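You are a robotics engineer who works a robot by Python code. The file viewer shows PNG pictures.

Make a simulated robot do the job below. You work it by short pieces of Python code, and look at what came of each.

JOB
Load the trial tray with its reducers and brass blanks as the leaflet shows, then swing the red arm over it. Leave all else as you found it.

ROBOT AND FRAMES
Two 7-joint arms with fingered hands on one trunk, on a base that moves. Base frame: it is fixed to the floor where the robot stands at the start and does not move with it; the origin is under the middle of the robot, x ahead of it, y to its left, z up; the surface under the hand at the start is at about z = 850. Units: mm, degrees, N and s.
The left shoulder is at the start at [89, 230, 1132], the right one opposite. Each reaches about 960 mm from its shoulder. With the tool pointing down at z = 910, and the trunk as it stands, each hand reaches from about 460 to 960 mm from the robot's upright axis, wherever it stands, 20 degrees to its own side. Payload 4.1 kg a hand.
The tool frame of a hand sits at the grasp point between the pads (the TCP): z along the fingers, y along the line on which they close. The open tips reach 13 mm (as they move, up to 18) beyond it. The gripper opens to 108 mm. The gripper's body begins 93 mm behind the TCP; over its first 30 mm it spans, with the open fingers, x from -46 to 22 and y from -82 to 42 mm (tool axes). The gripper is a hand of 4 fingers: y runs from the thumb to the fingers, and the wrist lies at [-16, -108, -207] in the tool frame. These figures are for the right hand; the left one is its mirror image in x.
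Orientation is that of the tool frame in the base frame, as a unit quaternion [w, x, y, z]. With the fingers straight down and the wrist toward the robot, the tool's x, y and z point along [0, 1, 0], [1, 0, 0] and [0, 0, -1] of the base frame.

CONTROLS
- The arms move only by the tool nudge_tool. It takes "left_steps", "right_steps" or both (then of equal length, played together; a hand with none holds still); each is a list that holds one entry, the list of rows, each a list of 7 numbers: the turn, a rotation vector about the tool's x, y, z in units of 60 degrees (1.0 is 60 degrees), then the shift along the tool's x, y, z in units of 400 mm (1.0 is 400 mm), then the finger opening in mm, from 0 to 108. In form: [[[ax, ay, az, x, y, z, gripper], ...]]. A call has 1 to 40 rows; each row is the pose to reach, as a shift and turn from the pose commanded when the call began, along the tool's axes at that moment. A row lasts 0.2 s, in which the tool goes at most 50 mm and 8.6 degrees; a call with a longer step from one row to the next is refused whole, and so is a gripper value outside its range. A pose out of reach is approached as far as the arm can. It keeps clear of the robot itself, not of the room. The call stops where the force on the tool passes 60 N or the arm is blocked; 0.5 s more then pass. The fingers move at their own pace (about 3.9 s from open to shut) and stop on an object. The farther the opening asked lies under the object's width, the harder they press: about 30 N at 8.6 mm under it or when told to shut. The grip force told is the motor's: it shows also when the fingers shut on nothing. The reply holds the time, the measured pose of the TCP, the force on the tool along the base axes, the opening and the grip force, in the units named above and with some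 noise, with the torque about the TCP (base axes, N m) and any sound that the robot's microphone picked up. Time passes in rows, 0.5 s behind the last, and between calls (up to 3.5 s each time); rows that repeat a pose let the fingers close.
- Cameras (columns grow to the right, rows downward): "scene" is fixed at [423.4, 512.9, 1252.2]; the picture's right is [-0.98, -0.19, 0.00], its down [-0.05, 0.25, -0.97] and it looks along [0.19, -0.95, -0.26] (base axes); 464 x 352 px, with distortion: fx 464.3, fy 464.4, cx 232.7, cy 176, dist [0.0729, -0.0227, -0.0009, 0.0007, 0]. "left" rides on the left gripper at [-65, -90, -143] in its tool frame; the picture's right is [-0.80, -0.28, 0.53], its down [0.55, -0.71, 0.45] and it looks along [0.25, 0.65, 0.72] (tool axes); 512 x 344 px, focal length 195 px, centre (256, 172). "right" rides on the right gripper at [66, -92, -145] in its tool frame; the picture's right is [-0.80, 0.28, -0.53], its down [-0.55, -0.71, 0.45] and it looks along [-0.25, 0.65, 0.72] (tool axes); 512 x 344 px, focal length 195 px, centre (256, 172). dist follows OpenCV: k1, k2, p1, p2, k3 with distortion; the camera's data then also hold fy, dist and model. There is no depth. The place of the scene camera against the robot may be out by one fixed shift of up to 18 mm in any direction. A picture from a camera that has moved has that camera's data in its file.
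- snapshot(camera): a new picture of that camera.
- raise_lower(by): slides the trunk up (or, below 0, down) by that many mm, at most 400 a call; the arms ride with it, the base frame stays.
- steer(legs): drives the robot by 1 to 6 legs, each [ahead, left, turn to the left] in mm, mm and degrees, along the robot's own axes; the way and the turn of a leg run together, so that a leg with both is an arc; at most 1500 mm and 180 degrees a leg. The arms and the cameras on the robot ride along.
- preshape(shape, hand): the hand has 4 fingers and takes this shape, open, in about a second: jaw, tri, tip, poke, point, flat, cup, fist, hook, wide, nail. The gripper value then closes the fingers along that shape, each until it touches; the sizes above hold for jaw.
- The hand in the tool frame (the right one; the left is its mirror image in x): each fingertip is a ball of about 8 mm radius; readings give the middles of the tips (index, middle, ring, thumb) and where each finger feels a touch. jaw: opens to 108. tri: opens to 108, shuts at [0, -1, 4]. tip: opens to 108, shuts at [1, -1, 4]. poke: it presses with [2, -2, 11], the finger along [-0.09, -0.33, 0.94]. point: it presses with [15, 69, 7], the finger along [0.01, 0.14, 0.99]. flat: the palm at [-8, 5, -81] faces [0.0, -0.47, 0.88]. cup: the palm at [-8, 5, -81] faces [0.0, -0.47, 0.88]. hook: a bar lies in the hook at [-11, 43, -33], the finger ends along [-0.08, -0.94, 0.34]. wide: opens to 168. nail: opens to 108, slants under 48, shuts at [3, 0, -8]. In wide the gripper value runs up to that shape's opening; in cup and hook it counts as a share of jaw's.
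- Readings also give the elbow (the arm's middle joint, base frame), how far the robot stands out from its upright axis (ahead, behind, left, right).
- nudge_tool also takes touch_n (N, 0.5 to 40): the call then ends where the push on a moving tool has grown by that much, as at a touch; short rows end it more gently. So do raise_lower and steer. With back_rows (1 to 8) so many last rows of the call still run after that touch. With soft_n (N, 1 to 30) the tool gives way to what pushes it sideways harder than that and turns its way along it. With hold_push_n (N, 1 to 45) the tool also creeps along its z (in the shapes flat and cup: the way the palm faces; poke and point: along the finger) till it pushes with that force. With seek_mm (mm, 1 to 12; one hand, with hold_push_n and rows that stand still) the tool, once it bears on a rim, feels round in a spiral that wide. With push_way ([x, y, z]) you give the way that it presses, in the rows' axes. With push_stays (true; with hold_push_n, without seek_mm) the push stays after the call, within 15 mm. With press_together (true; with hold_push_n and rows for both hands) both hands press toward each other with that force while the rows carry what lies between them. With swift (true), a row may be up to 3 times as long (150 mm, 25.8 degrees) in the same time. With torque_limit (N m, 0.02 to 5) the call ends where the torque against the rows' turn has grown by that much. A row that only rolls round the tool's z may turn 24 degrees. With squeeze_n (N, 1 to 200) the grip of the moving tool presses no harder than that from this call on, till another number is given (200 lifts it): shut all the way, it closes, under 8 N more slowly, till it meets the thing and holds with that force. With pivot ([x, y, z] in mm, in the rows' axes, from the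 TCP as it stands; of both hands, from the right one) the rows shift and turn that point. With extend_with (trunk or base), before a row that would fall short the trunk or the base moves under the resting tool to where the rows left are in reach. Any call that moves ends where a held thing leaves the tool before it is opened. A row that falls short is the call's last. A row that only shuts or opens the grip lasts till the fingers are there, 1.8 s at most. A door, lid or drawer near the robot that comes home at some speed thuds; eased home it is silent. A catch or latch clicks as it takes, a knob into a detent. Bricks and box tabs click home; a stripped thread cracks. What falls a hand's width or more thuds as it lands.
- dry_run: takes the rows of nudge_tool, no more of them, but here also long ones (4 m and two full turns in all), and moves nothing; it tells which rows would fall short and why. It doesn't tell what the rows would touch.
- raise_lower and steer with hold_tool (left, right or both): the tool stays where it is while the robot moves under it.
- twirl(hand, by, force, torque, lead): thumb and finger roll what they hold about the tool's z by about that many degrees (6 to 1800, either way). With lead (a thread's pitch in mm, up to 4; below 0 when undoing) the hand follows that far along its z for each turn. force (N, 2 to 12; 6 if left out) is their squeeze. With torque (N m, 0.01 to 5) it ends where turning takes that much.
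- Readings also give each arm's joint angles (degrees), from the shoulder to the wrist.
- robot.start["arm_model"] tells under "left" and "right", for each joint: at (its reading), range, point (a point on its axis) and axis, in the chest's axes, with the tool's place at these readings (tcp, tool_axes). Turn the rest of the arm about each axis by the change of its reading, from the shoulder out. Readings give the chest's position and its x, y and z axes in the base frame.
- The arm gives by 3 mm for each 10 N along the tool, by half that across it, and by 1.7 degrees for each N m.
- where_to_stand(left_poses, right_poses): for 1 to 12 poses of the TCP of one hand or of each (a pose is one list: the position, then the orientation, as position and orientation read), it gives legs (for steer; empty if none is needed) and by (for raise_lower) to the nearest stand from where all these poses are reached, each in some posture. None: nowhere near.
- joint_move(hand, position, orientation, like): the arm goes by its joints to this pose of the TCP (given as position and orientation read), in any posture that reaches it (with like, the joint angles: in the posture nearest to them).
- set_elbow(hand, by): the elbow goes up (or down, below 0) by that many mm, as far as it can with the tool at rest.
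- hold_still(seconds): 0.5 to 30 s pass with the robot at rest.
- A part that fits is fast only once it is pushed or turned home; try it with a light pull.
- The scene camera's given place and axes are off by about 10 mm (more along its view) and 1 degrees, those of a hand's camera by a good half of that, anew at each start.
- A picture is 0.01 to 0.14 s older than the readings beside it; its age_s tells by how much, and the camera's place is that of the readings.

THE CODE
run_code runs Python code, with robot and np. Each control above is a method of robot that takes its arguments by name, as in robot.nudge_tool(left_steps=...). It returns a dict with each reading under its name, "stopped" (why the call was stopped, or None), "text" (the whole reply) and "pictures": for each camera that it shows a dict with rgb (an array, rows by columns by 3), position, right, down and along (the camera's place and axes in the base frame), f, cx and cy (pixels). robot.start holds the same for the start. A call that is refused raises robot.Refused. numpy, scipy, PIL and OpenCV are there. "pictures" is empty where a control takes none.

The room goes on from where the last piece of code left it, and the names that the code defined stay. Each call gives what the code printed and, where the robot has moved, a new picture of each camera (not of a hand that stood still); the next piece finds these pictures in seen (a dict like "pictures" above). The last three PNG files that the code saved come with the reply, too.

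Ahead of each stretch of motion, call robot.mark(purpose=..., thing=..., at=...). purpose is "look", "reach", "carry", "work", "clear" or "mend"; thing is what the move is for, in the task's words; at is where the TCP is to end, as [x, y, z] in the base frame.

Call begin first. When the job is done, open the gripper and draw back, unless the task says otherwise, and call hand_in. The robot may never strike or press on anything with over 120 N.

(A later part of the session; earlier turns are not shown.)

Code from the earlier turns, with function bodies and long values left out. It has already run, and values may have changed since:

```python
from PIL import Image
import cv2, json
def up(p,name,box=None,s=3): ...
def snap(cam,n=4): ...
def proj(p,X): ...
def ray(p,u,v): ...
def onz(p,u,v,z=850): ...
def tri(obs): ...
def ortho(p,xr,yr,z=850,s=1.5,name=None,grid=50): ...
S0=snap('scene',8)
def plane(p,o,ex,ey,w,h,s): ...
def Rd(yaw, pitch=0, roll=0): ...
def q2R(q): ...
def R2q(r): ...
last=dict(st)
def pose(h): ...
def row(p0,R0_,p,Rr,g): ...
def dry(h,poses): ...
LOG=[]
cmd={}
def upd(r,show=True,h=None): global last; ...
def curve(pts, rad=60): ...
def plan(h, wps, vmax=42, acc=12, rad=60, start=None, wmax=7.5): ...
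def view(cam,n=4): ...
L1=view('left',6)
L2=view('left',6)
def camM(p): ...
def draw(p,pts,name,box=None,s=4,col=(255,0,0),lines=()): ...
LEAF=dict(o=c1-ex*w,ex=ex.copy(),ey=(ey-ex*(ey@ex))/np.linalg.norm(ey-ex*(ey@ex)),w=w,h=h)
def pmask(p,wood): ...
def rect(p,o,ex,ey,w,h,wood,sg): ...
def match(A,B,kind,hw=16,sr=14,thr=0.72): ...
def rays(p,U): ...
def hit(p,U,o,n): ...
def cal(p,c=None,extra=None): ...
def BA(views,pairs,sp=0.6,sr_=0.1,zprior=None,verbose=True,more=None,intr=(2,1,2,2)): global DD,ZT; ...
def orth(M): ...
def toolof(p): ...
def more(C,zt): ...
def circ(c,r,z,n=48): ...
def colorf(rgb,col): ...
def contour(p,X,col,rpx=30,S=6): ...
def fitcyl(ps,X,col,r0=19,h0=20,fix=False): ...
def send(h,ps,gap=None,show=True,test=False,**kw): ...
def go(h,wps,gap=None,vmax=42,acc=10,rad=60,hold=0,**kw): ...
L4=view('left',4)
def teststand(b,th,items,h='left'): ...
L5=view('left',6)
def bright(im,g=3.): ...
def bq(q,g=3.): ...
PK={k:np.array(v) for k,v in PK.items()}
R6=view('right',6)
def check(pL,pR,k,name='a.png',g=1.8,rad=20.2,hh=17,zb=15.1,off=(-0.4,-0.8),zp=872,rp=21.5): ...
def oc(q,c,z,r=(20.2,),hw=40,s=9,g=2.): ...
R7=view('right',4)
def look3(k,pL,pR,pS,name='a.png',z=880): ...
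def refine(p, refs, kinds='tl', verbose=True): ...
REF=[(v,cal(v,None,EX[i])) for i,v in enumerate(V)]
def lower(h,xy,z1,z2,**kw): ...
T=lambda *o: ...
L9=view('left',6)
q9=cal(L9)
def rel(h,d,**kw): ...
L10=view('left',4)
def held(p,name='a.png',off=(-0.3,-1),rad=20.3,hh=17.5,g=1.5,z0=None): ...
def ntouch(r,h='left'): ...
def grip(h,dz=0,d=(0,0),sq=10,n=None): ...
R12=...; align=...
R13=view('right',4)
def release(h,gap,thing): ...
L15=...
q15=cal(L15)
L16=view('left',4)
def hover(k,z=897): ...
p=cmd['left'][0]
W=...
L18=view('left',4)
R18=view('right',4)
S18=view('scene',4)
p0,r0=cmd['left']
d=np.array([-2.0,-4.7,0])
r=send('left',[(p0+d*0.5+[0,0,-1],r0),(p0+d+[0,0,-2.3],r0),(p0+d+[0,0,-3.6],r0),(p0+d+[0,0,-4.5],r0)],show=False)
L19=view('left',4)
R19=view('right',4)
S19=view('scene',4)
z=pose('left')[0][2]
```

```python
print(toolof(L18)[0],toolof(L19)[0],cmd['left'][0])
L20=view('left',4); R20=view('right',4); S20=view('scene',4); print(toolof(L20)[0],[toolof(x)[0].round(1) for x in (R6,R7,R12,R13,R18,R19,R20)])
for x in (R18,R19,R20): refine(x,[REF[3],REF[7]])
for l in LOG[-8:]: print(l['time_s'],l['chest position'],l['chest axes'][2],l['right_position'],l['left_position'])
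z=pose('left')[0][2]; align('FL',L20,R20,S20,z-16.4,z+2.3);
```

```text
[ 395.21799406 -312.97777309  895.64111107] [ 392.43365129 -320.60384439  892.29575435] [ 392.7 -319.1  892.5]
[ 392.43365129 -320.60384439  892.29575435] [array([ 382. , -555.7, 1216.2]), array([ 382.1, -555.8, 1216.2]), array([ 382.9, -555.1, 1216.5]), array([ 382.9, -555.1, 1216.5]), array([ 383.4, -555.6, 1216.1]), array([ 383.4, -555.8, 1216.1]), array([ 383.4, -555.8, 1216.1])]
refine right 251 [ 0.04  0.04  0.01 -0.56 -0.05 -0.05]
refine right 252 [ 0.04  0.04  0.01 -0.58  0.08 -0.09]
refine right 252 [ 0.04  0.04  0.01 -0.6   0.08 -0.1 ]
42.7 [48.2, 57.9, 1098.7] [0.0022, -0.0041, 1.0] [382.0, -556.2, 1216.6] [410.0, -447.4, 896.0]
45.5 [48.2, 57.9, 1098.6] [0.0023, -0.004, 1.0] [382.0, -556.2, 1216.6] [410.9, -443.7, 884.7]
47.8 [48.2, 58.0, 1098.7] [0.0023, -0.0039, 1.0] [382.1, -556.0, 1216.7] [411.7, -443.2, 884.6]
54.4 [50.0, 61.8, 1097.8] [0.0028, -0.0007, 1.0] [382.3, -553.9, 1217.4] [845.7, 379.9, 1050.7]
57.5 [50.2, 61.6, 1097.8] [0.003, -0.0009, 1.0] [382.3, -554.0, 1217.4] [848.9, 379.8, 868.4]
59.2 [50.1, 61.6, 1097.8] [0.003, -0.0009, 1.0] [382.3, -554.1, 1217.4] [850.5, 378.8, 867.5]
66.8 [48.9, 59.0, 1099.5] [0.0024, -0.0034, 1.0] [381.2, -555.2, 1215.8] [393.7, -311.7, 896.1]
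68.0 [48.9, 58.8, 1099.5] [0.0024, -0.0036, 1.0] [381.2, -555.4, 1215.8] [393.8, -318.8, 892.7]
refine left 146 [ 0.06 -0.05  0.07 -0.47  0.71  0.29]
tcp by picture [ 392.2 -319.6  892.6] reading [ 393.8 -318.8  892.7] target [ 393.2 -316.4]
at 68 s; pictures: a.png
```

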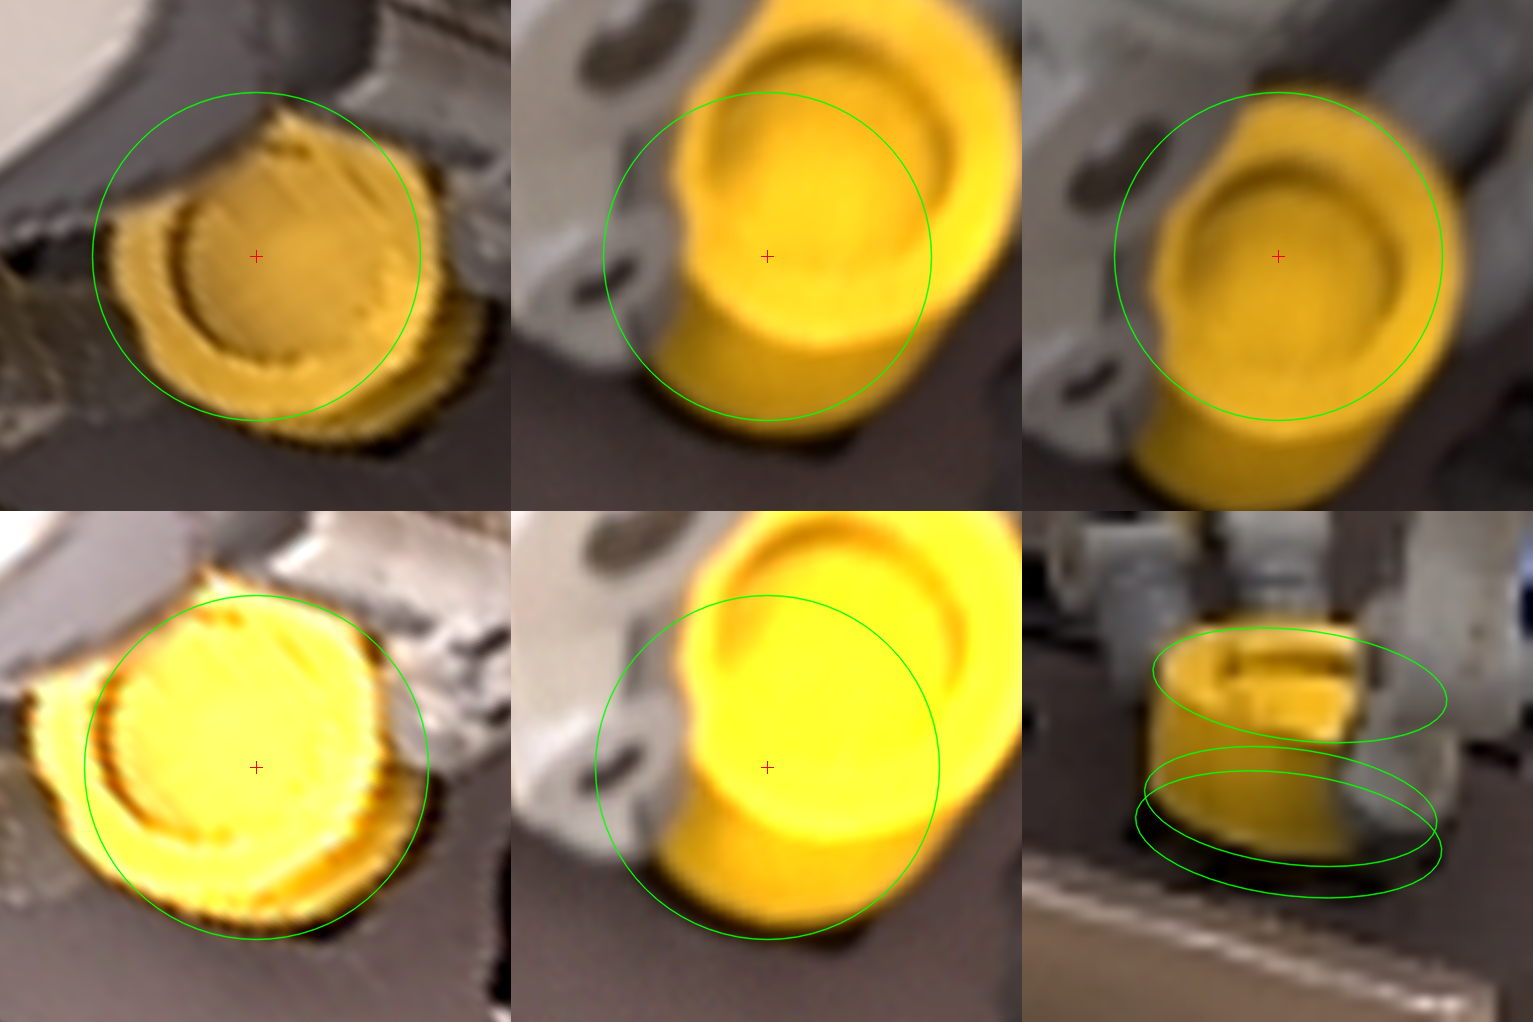

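```python
r=lower('left',cmd['left'][0][:2]+[0.6,2.2],890,881.5,fast=0.7)
L21=view('left',4); R21=view('right',4); S21=view('scene',4)
z=pose('left')[0][2]; align('FL',L21,R21,S21,z-16.4,z+2.3);
```

```text
time_s: 71.5
left_position: [393.8, -315.5, 883.9]
left_orientation: [0.002, 0.965, 0.262, -0.002]
left_contact_force: [0.1, -0.2, -0.1]
left_moment: [-0.02, 0.02, -0.02]
left_finger_gap: 33.8
left_grip_force: 10.3
left_shape: tri
left_fingertips: [[-9.8, 23.2, 4.3], [9.0, 22.8, 4.0], [27.5, -4.6, -70.5], [3.0, -27.3, 3.2]]
left_touch: [[-8.0, 18.3, 4.8], [6.3, 19.0, 3.8], -, [2.1, -20.7, 3.1]]
left_joint angles: [97.0, 19.5, -78.6, 101.2, -120.1, 70.2, -104.6]
left_elbow: [558.3, 37.8, 1169.1]
left joints allow a turn about the tool's z of: [40.0, -110.0]
robot x, y, heading: [47.1, 65.0, -25.9]
stopped in row 14 (left hand): the force on the tool changed by as much as was asked; the commanded pose now lies on the row's line, as far along as the tool got
stopped stopped in row 14 (left hand): the force on the tool changed by as much as was asked; the commanded pose now lies on the row's line, as far along as the tool got | err [0. 0. 0.] [0. 0. 0.]
refine left 152 [-0.   -0.12 -0.07 -1.25  0.69  0.01]
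tcp by picture [ 393.8 -316.8  884.9] reading [ 393.8 -315.5  883.9] target [ 393.2 -316.4]
at 72 s; pictures: scene, left, a.png
```

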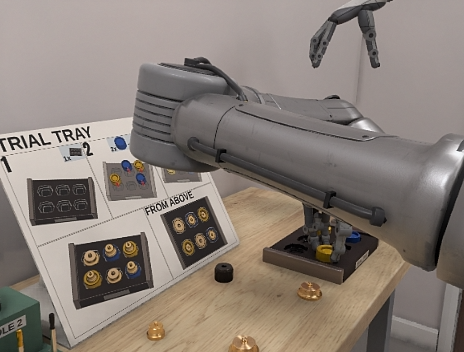

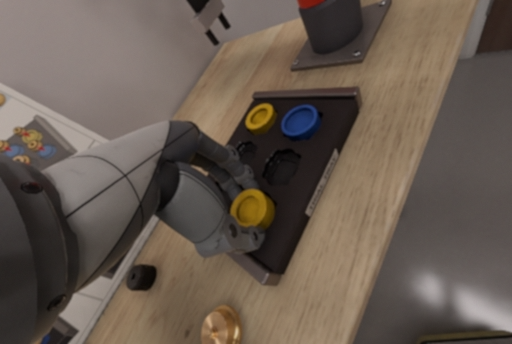

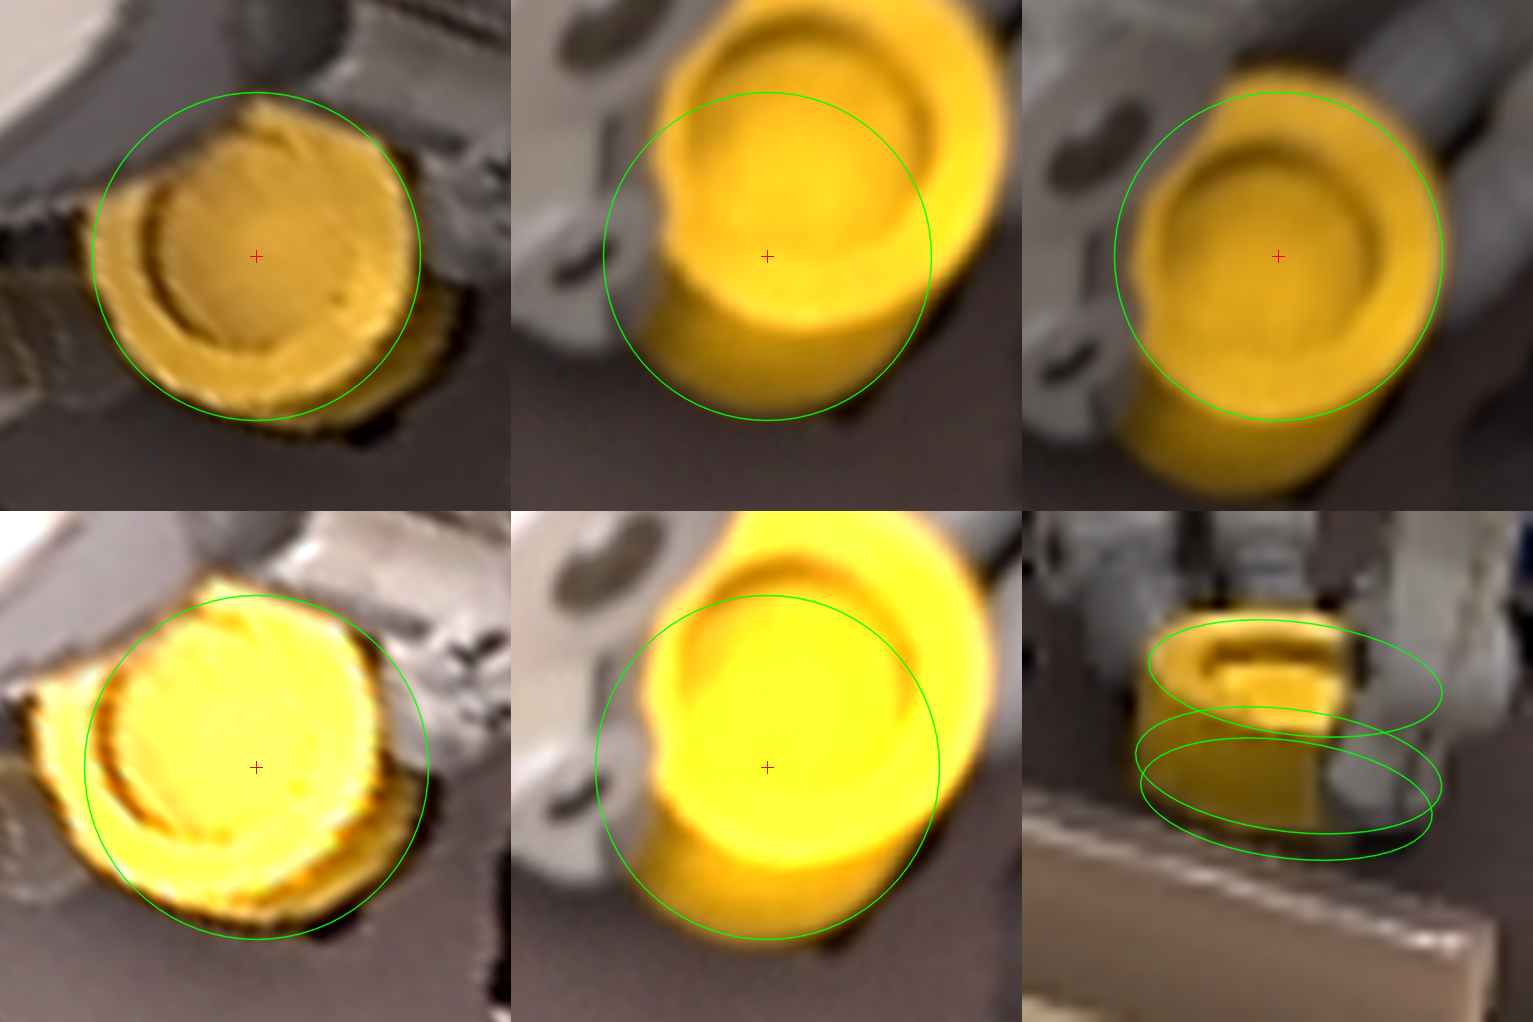

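```python
release('left',50,'yellow reducer in the front left pocket')
look3('FL',view('left',2),view('right',2),view('scene',2),'c.png')
p=cmd['left'][0]
W=[((p[0],p[1],955),Rd(-60)),((620,40,1065),Rd(-12)),((949,128,1070),Rd(32)),((949,128,925),Rd(32))]
go('left',W,test=True,rad=[45,200,45],acc=6)
if last['left_finger_gap']>46:
    robot.mark(purpose='reach',thing='far blue reducer',at=[949,128,867])
    r=go('left',W,gap=54,rad=[45,200,45],acc=6)
    L22=view('left',6); R22=view('right',4); S22=view('scene',4)
    up(L22,'a.png'); print(toolof(L22)[0],fitcyl([L22],(949,128,860),'blue',20.5,15,True))
```

```text
released 49.8 [393.7, -315.6, 883.9] None []
29 every row is in reach
left fingertips at the last pose, as now bent (base frame): [[981.0, 139.0, 917.0], [971.0, 154.0, 918.0], [928.0, 148.0, 983.0], [918.0, 113.0, 919.0]]
time_s: 79.7
left_position: [947.2, 127.9, 923.2]
left_orientation: [0.0, 0.484, 0.875, -0.001]
left_contact_force: [-0.3, -0.3, -1.7]
left_moment: [-0.02, -0.03, -0.03]
left_finger_gap: 53.1
left_grip_force: 0.0
left_shape: tri
left_fingertips: [[-9.6, 34.0, 5.2], [8.9, 34.1, 4.4], [27.0, -7.8, -59.6], [2.8, -35.4, 3.1]]
left_joint angles: [84.9, 60.3, -80.0, 57.0, -115.6, 78.4, -104.2]
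left_elbow: [603.5, 312.6, 1168.3]
left joints allow a turn about the tool's z of: [50.0, -40.0]
robot x, y, heading: [47.1, 65.0, -25.9]
stopped None | err [-1.8 -0.1 -1.8] [-0.1   0.06  0.1 ]
[948.09972478 128.36957148 921.24363824] (array([948.25, 134.05,  20.51,  15.01]), np.float64(0.23))
at 80 s; pictures: scene, left, c.png, a.png
```

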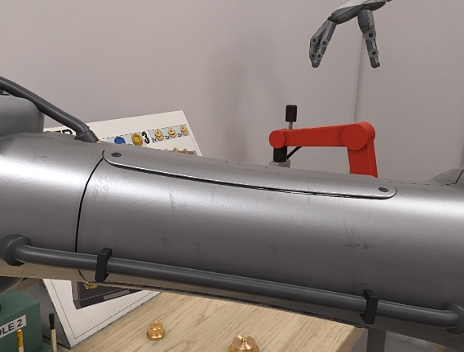

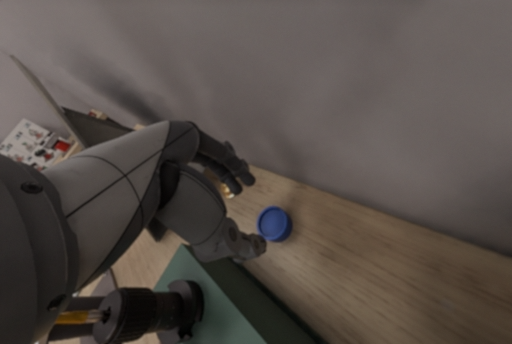

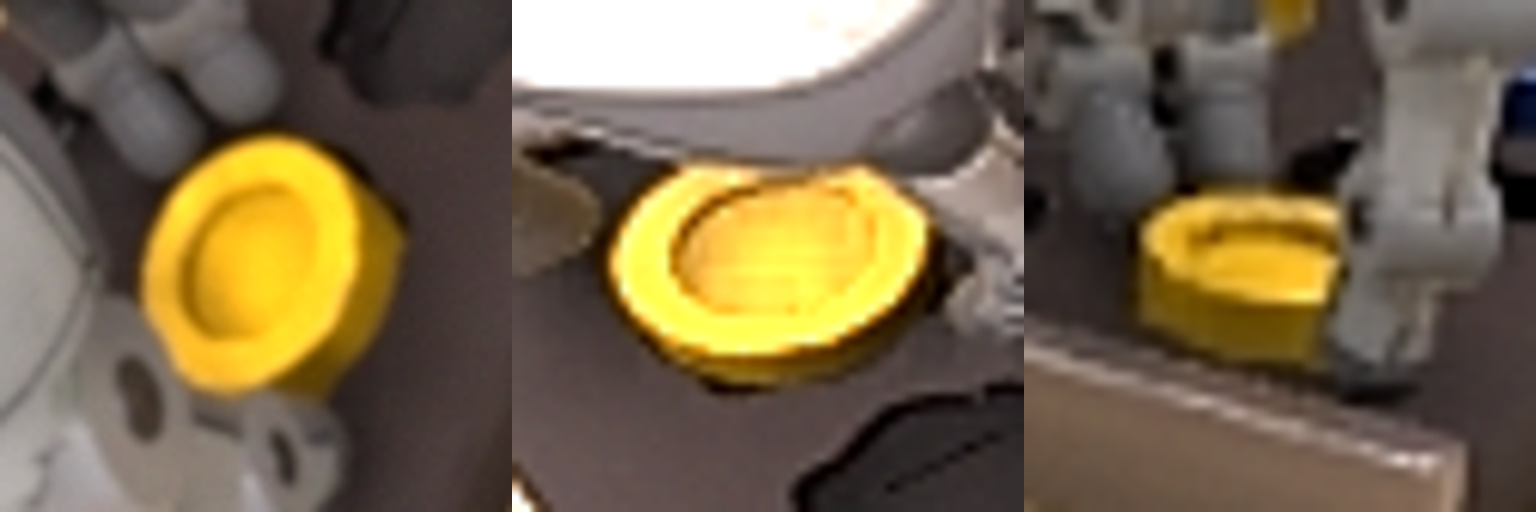

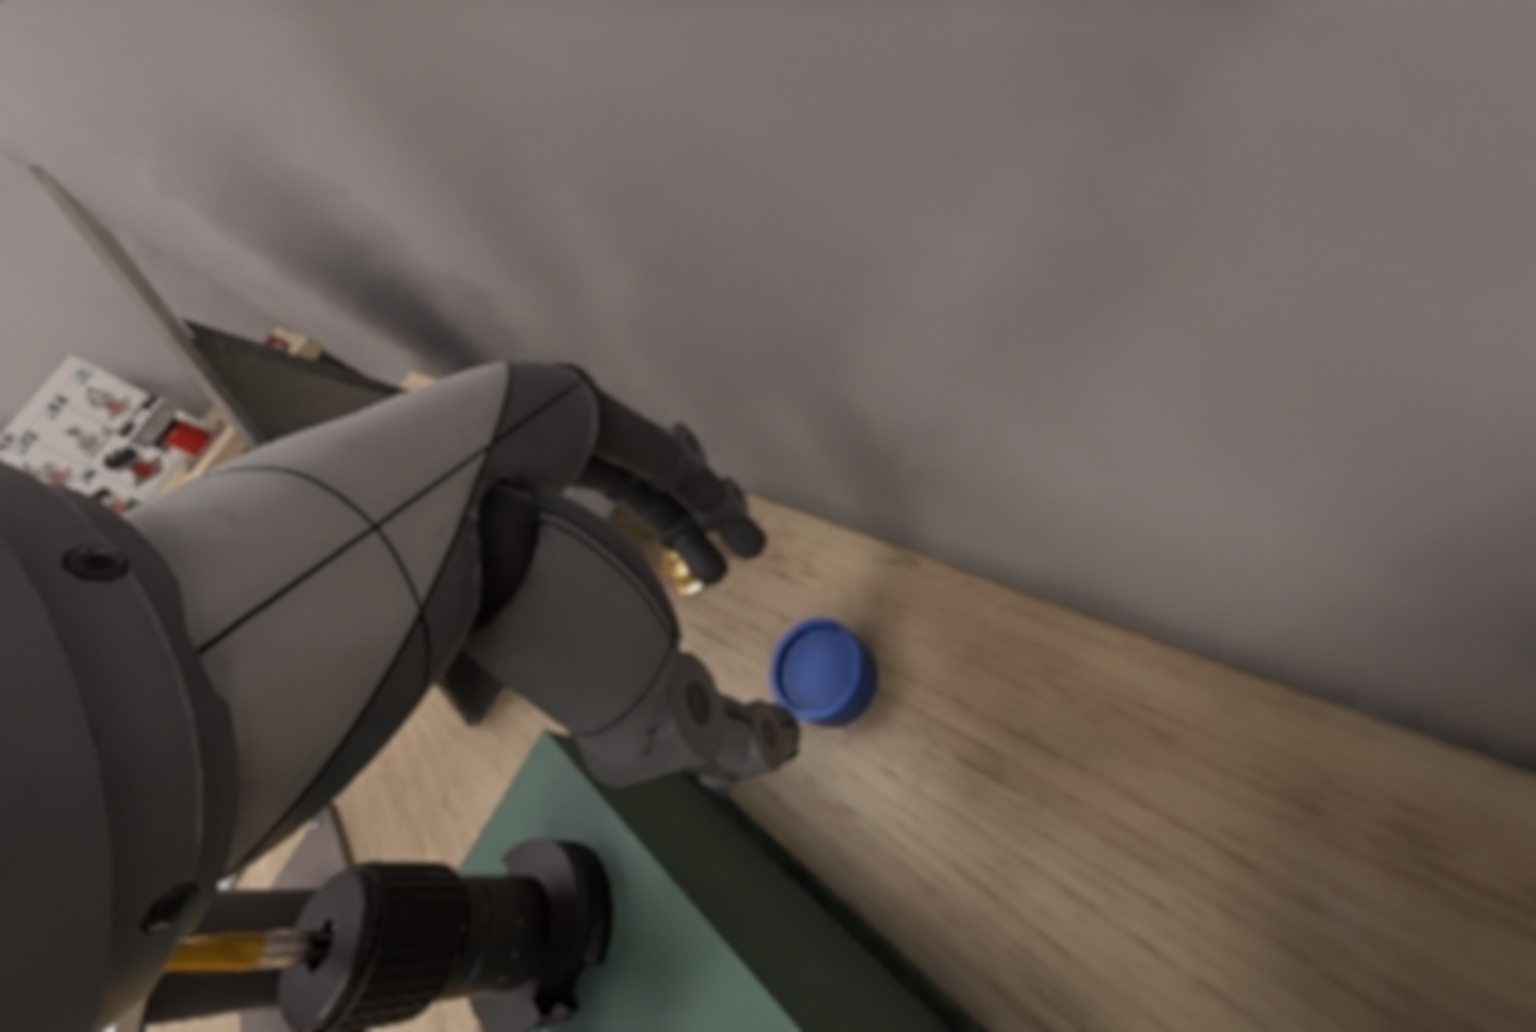

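```python
q22=cal(L22); print('holder',T((q15,1510,460),(q9,640,133),(q22,318,945)),'rack corner',T((q15,1236,481),(q22,548,732)))
r=rel('left',(1.0,5.0,-55),vmax=5,acc=2.5,touch_n=6)
L23=view('left',4); held(L23,off=(-0.8,-1)); print(toolof(L23)[0])
```

```text
holder (array([852.32658219, 171.97675193, 990.95852734]), [array([-0.5,  0.2]), array([ 0. , -0.3]), array([0.1, 0.1])]) rack corner (array([904.5970688 , 208.25439627, 922.47393057]), [array([-0., -0.]), array([0., 0.])])
time_s: 83.2
left_position: [948.4, 132.6, 866.3]
left_orientation: [0.0, 0.484, 0.875, -0.001]
left_contact_force: [0.7, -0.3, 0.0]
left_moment: [0.0, 0.01, -0.02]
left_finger_gap: 53.1
left_grip_force: 0.0
left_shape: tri
left_fingertips: [[-9.6, 34.0, 5.2], [8.9, 34.1, 4.4], [27.0, -7.8, -59.6], [2.8, -35.4, 3.1]]
left_joint angles: [80.6, 59.1, -80.8, 56.6, -116.9, 74.0, -101.7]
left_elbow: [606.7, 312.4, 1138.3]
left joints allow a turn about the tool's z of: [50.0, -50.0]
robot x, y, heading: [47.1, 65.0, -25.9]
stopped None | err [-1.6 -0.4 -3.7] [-0.1   0.06  0.1 ]
[950.26136491 134.06337391 866.49849244]
at 83 s; pictures: scene, left, a.png
```

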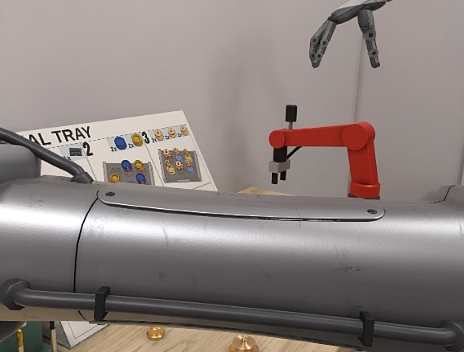

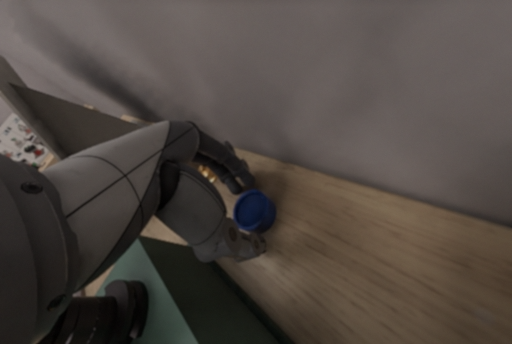

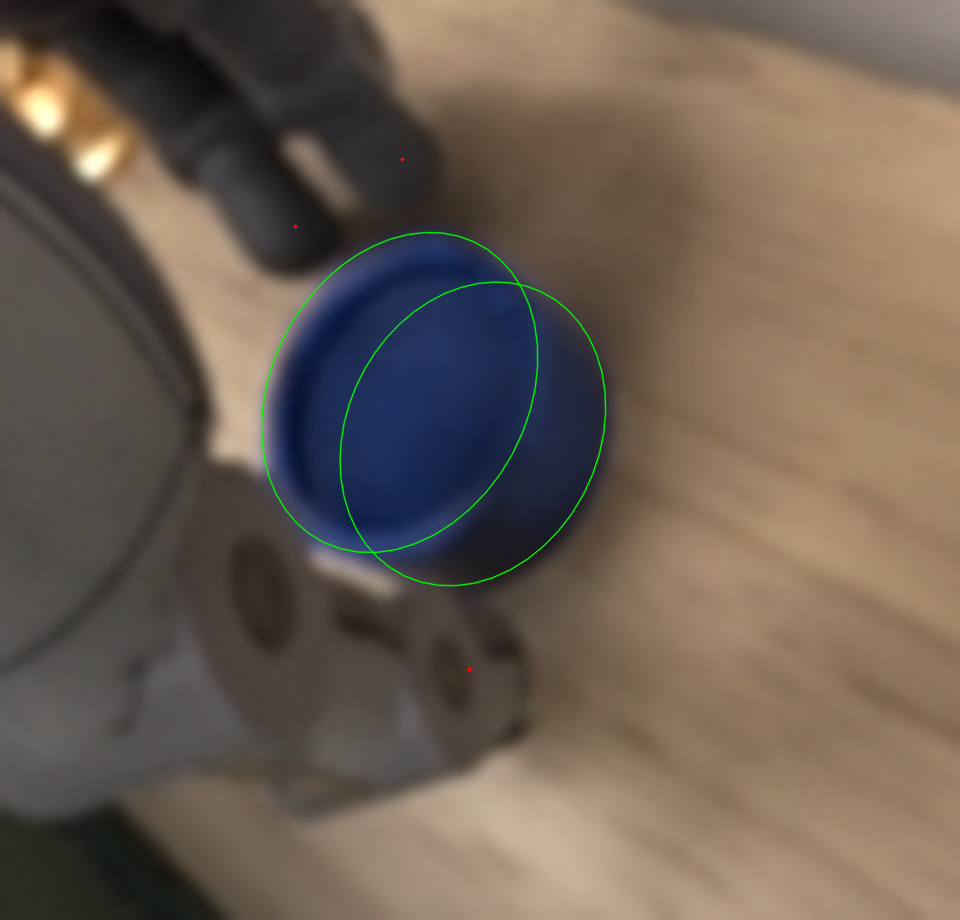

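```python
r=grip('left')
def hover(k,z=897): return (PK[k][0]+0.5,PK[k][1]+0.3,z)
p=cmd['left'][0]
W=[((p[0],p[1],1080),Rd(32)),((600,20,1060),Rd(-18)),(hover('BM',965),Rd(-60)),(hover('BM',903),Rd(-60))]
def go2(h,W,tail,**kw):
    # fast way, then a few slow rows straight down
    kk={k:kw.pop(k) for k in ('vmax','acc','rad') if k in kw}
    ps=plan(h,W,start=cmd[h],**kk); p,r=ps[-1]
    ps+=[(p-[0,0,d],r) for d in tail]
    return send(h,ps,**kw)
go2('left',W,[3,5.5,7.5,9],test=True,rad=[45,200,45],acc=6)
if ntouch(r)>=3 and last['left_grip_force']>6:
    robot.mark(purpose='carry',thing='blue reducer to the back middle pocket',at=[431,-393,885])
    r=go2('left',W,[3,5.5,7.5,9],rad=[45,200,45],acc=6)
    L24=view('left',4); R24=view('right',4); S24=view('scene',4)
    z=pose('left')[0][2]; align('BM',L24,R24,S24,z-16,z+2.3,gl=2)
```

```text
{'position': [949.1, 134.2, 867.0], 'finger_gap': 32.0, 'grip_force': 7.9, 'fingertips': [[-9.5, 24.6, 5.6], [9.8, 20.7, 4.6], [27.7, -6.6, -66.6], [1.9, -27.3, 3.0]], 'contact_force': [0.2, -0.1, -0.1]} [[-9.4, 17.9, 4.5], [6.5, 16.1, 2.7], None, [0.9, -20.6, 2.5]]
35 every row is in reach
left fingertips at the last pose, as now bent (base frame): [[435.0, -419.0, 889.0], [451.0, -407.0, 890.0], [452.0, -374.0, 961.0], [420.0, -369.0, 891.0]]
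time_s: 93.4
left_position: [430.8, -394.0, 894.9]
left_orientation: [-0.001, 0.965, 0.261, -0.004]
left_contact_force: [0.5, 0.7, 0.6]
left_moment: [-0.02, 0.0, 0.02]
left_finger_gap: 32.2
left_grip_force: 9.9
left_shape: tri
left_fingertips: [[-10.2, 22.4, 4.1], [8.7, 21.0, 3.8], [27.3, -4.6, -70.8], [1.9, -27.3, 3.0]]
left_touch: [[-8.4, 17.9, 4.6], [5.9, 16.5, 3.2], -, [0.7, -20.6, 2.0]]
left_joint angles: [97.4, 13.4, -77.5, 81.4, -115.3, 64.8, -118.5]
left_elbow: [536.8, 7.7, 1158.1]
left joints allow a turn about the tool's z of: [30.0, -60.0]
robot x, y, heading: [47.1, 65.0, -25.9]
stopped None | err [-0.1 -0.9  0.9] [-0.01  0.47  0.27]
refine left 133 [ 0.13 -0.06  0.03  0.44  0.93  0.36]
tcp by picture [ 431.1 -394.5  894.7] reading [ 430.8 -394.   894.9] target [ 430.4 -393.4]
at 93 s; pictures: scene, left, a.png
```

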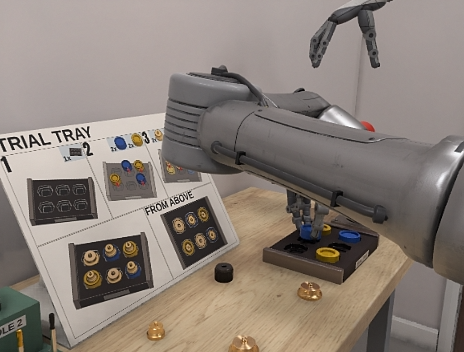

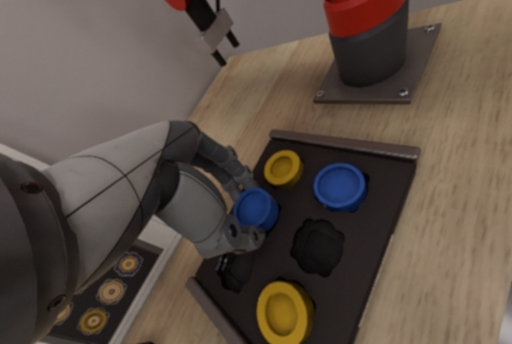

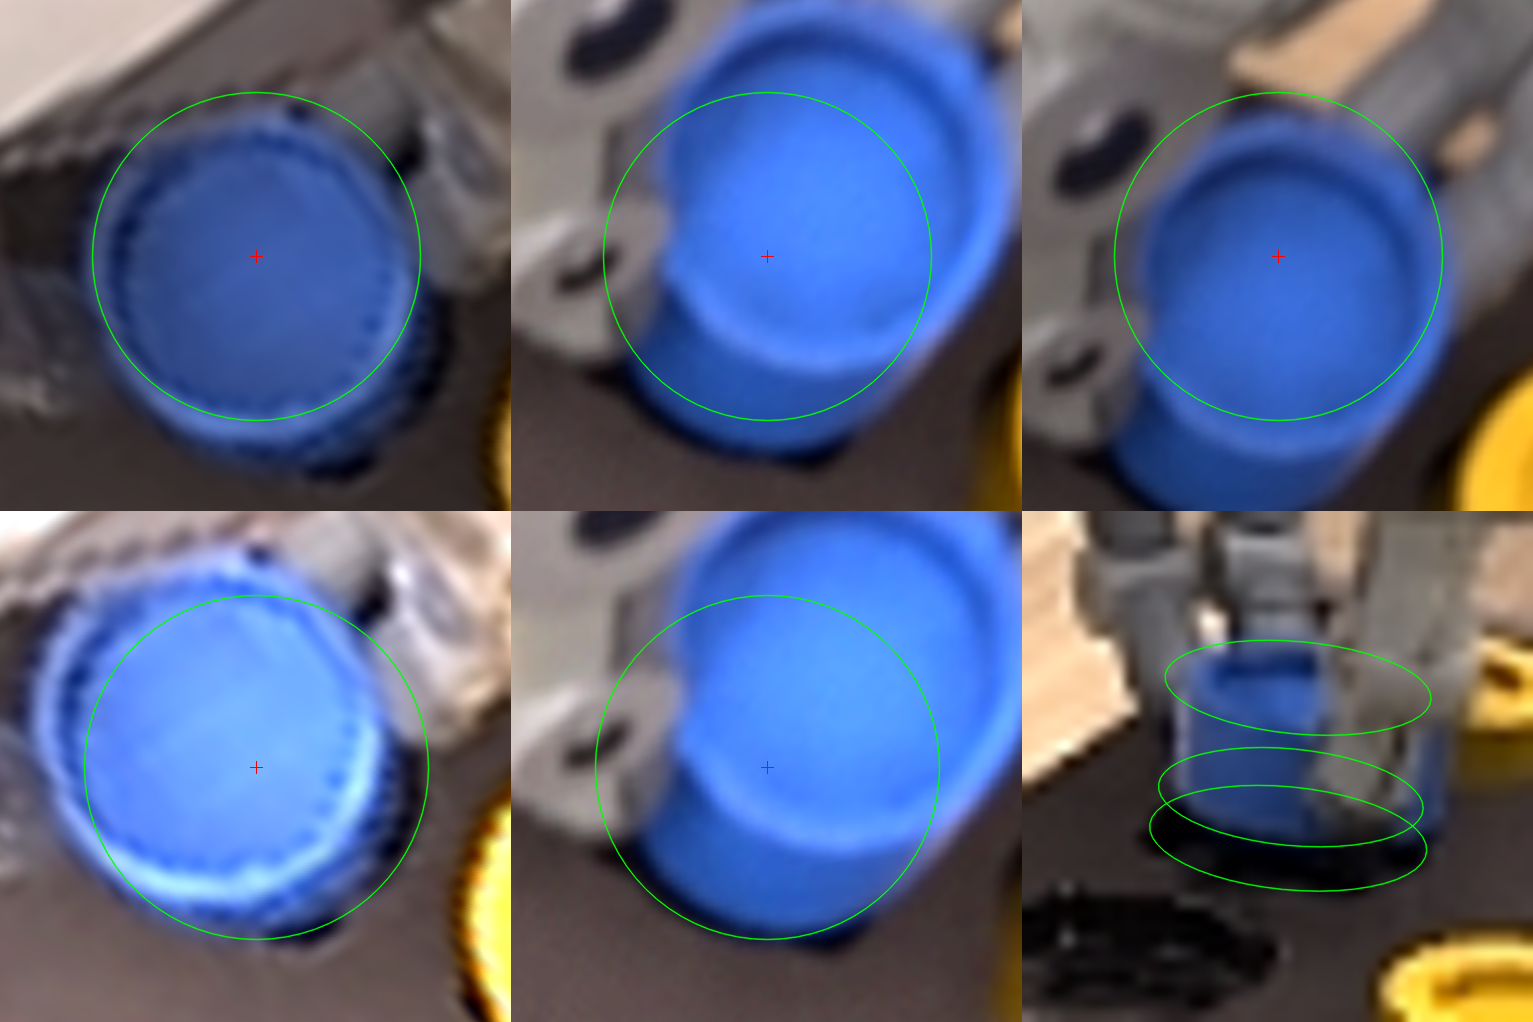

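```python
r=lower('left',cmd['left'][0][:2]+[2.8,0.2],890,881,fast=0.9)
L25=view('left',4); R25=view('right',4); S25=view('scene',4)
z=pose('left')[0][2]; align('BM',L25,R25,S25,z-16,z+2.3,gl=2);
```

```text
time_s: 96.9
left_position: [435.2, -392.7, 885.8]
left_orientation: [0.0, 0.965, 0.262, -0.004]
left_contact_force: [0.5, 0.0, 0.7]
left_moment: [-0.02, -0.03, -0.02]
left_finger_gap: 31.9
left_grip_force: 9.5
left_shape: tri
left_fingertips: [[-10.4, 23.3, 5.0], [8.7, 21.0, 3.8], [27.3, -4.6, -70.8], [1.9, -27.3, 3.0]]
left_touch: [[-8.5, 19.9, 5.6], [6.8, 16.3, 2.7], -, [1.0, -21.0, 3.2]]
left_joint angles: [96.6, 13.4, -78.1, 81.3, -116.0, 64.1, -118.4]
left_elbow: [538.7, 2.4, 1152.5]
left joints allow a turn about the tool's z of: [30.0, -70.0]
robot x, y, heading: [47.1, 65.0, -25.9]
stopped in row 15 (left hand): the force on the tool changed by as much as was asked; the commanded pose now lies on the row's line, as far along as the tool got
stopped stopped in row 15 (left hand): the force on the tool changed by as much as was asked; the commanded pose now lies on the row's line, as far along as the tool got | err [0. 0. 0.] [0. 0. 0.]
refine left 136 [ 0.04 -0.07  0.04 -0.56  0.92  0.5 ]
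tcp by picture [ 434.6 -393.7  885.1] reading [ 435.2 -392.7  885.8] target [ 430.4 -393.4]
at 97 s; pictures: scene, left, a.png
```

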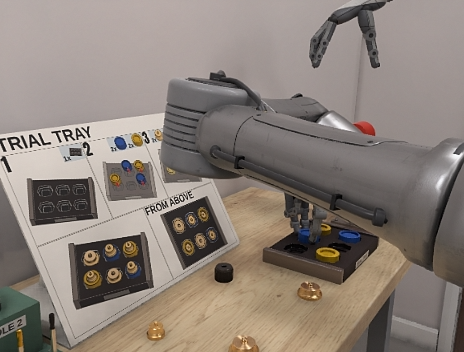

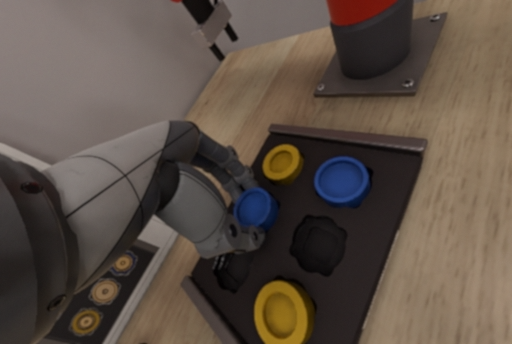

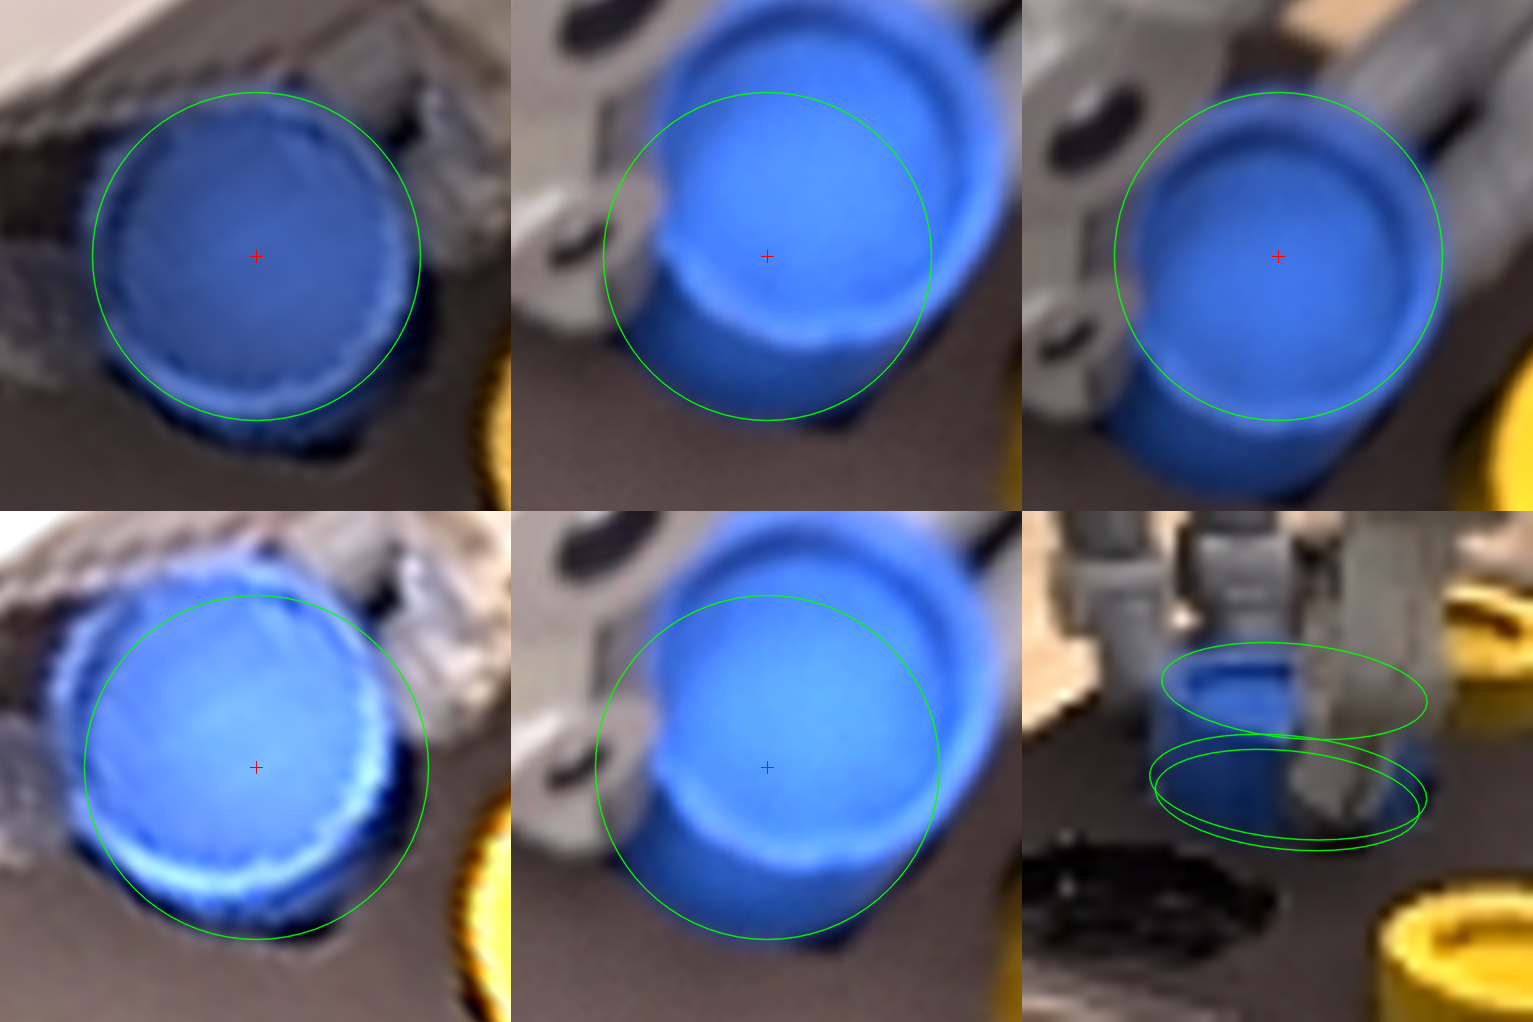

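```python
release('left',48,'blue reducer in the back middle pocket')
L26=view('left',3); look3('BM',L26,view('right',2),view('scene',2),'c.png')
def vview(q,X,hw=30,S=300,lines=(),g=1.1):
    # upright virtual camera looking at X; hw mm half width at X
    X=np.array(X,float); a=X-q['position']; d=np.linalg.norm(a); a/=d; r_=np.cross(a,[0,0,1]); r_/=np.linalg.norm(r_); dn=np.cross(a,r_)
    u,v=np.meshgrid((np.arange(S)-S/2)*2*hw/S,(np.arange(S)-S/2)*2*hw/S)
    U=proj(q,X+u[...,None]*r_+v[...,None]*dn).astype(np.float32)
    im=np.ascontiguousarray(bright(cv2.remap(q['rgb'],U[...,0],U[...,1],cv2.INTER_CUBIC),g))
    vq=dict(position=q['position'],right=r_,down=dn,along=a,f=d*S/(2*hw),cx=S/2,cy=S/2)
    for l in lines: cv2.polylines(im,[np.round(proj(vq,l)*16).astype(np.int32)],False,(0,255,0),1,cv2.LINE_AA,4)
    cv2.putText(im,'el %.0f d %.0f'%(np.degrees(np.arcsin(-a[2])),d),(3,12),0,0.4,(0,0,255),1)
    return im,vq
BL_={'bigA':(419,-212),'bigB':(503,-34),'b1':(629,-42),'b3':(574,111),'b5':(932,259),'b6':(1000,222)}
vs={'bigA':[S0,L5,L18],'bigB':[S0,L2,L4],'b1':[S0,L2,L4],'b3':[L2,L4,L9],'b5':[L10,L15,L16],'b6':[L15,L16,L22]}
rows_=[np.hstack([vview(cal(v),(*BL_[k],860),S=256,hw=32)[0] for v in vs[k]]) for k in BL_]
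Image.fromarray(np.vstack([np.hstack(rows_[i:i+2]) for i in (0,2,4)])).save('a.png')
# leaflet's top view, rectified
o=LEAF['o']; ims=[plane(cal(v),o+LEAF['ex']*a+LEAF['ey']*b,LEAF['ex'],LEAF['ey'],150,110,5) for v,a,b in ((L1,235,175),(L2,25,175),(L5,275,10),(L26,235,175))]
Image.fromarray(bright(np.vstack([np.hstack(ims[:2]),np.hstack(ims[2:])]),1.3)).save('b.png')
```

```text
released 48.1 [434.9, -392.5, 885.7] None []
at 98 s; pictures: scene, left, c.png, a.png, b.png
```

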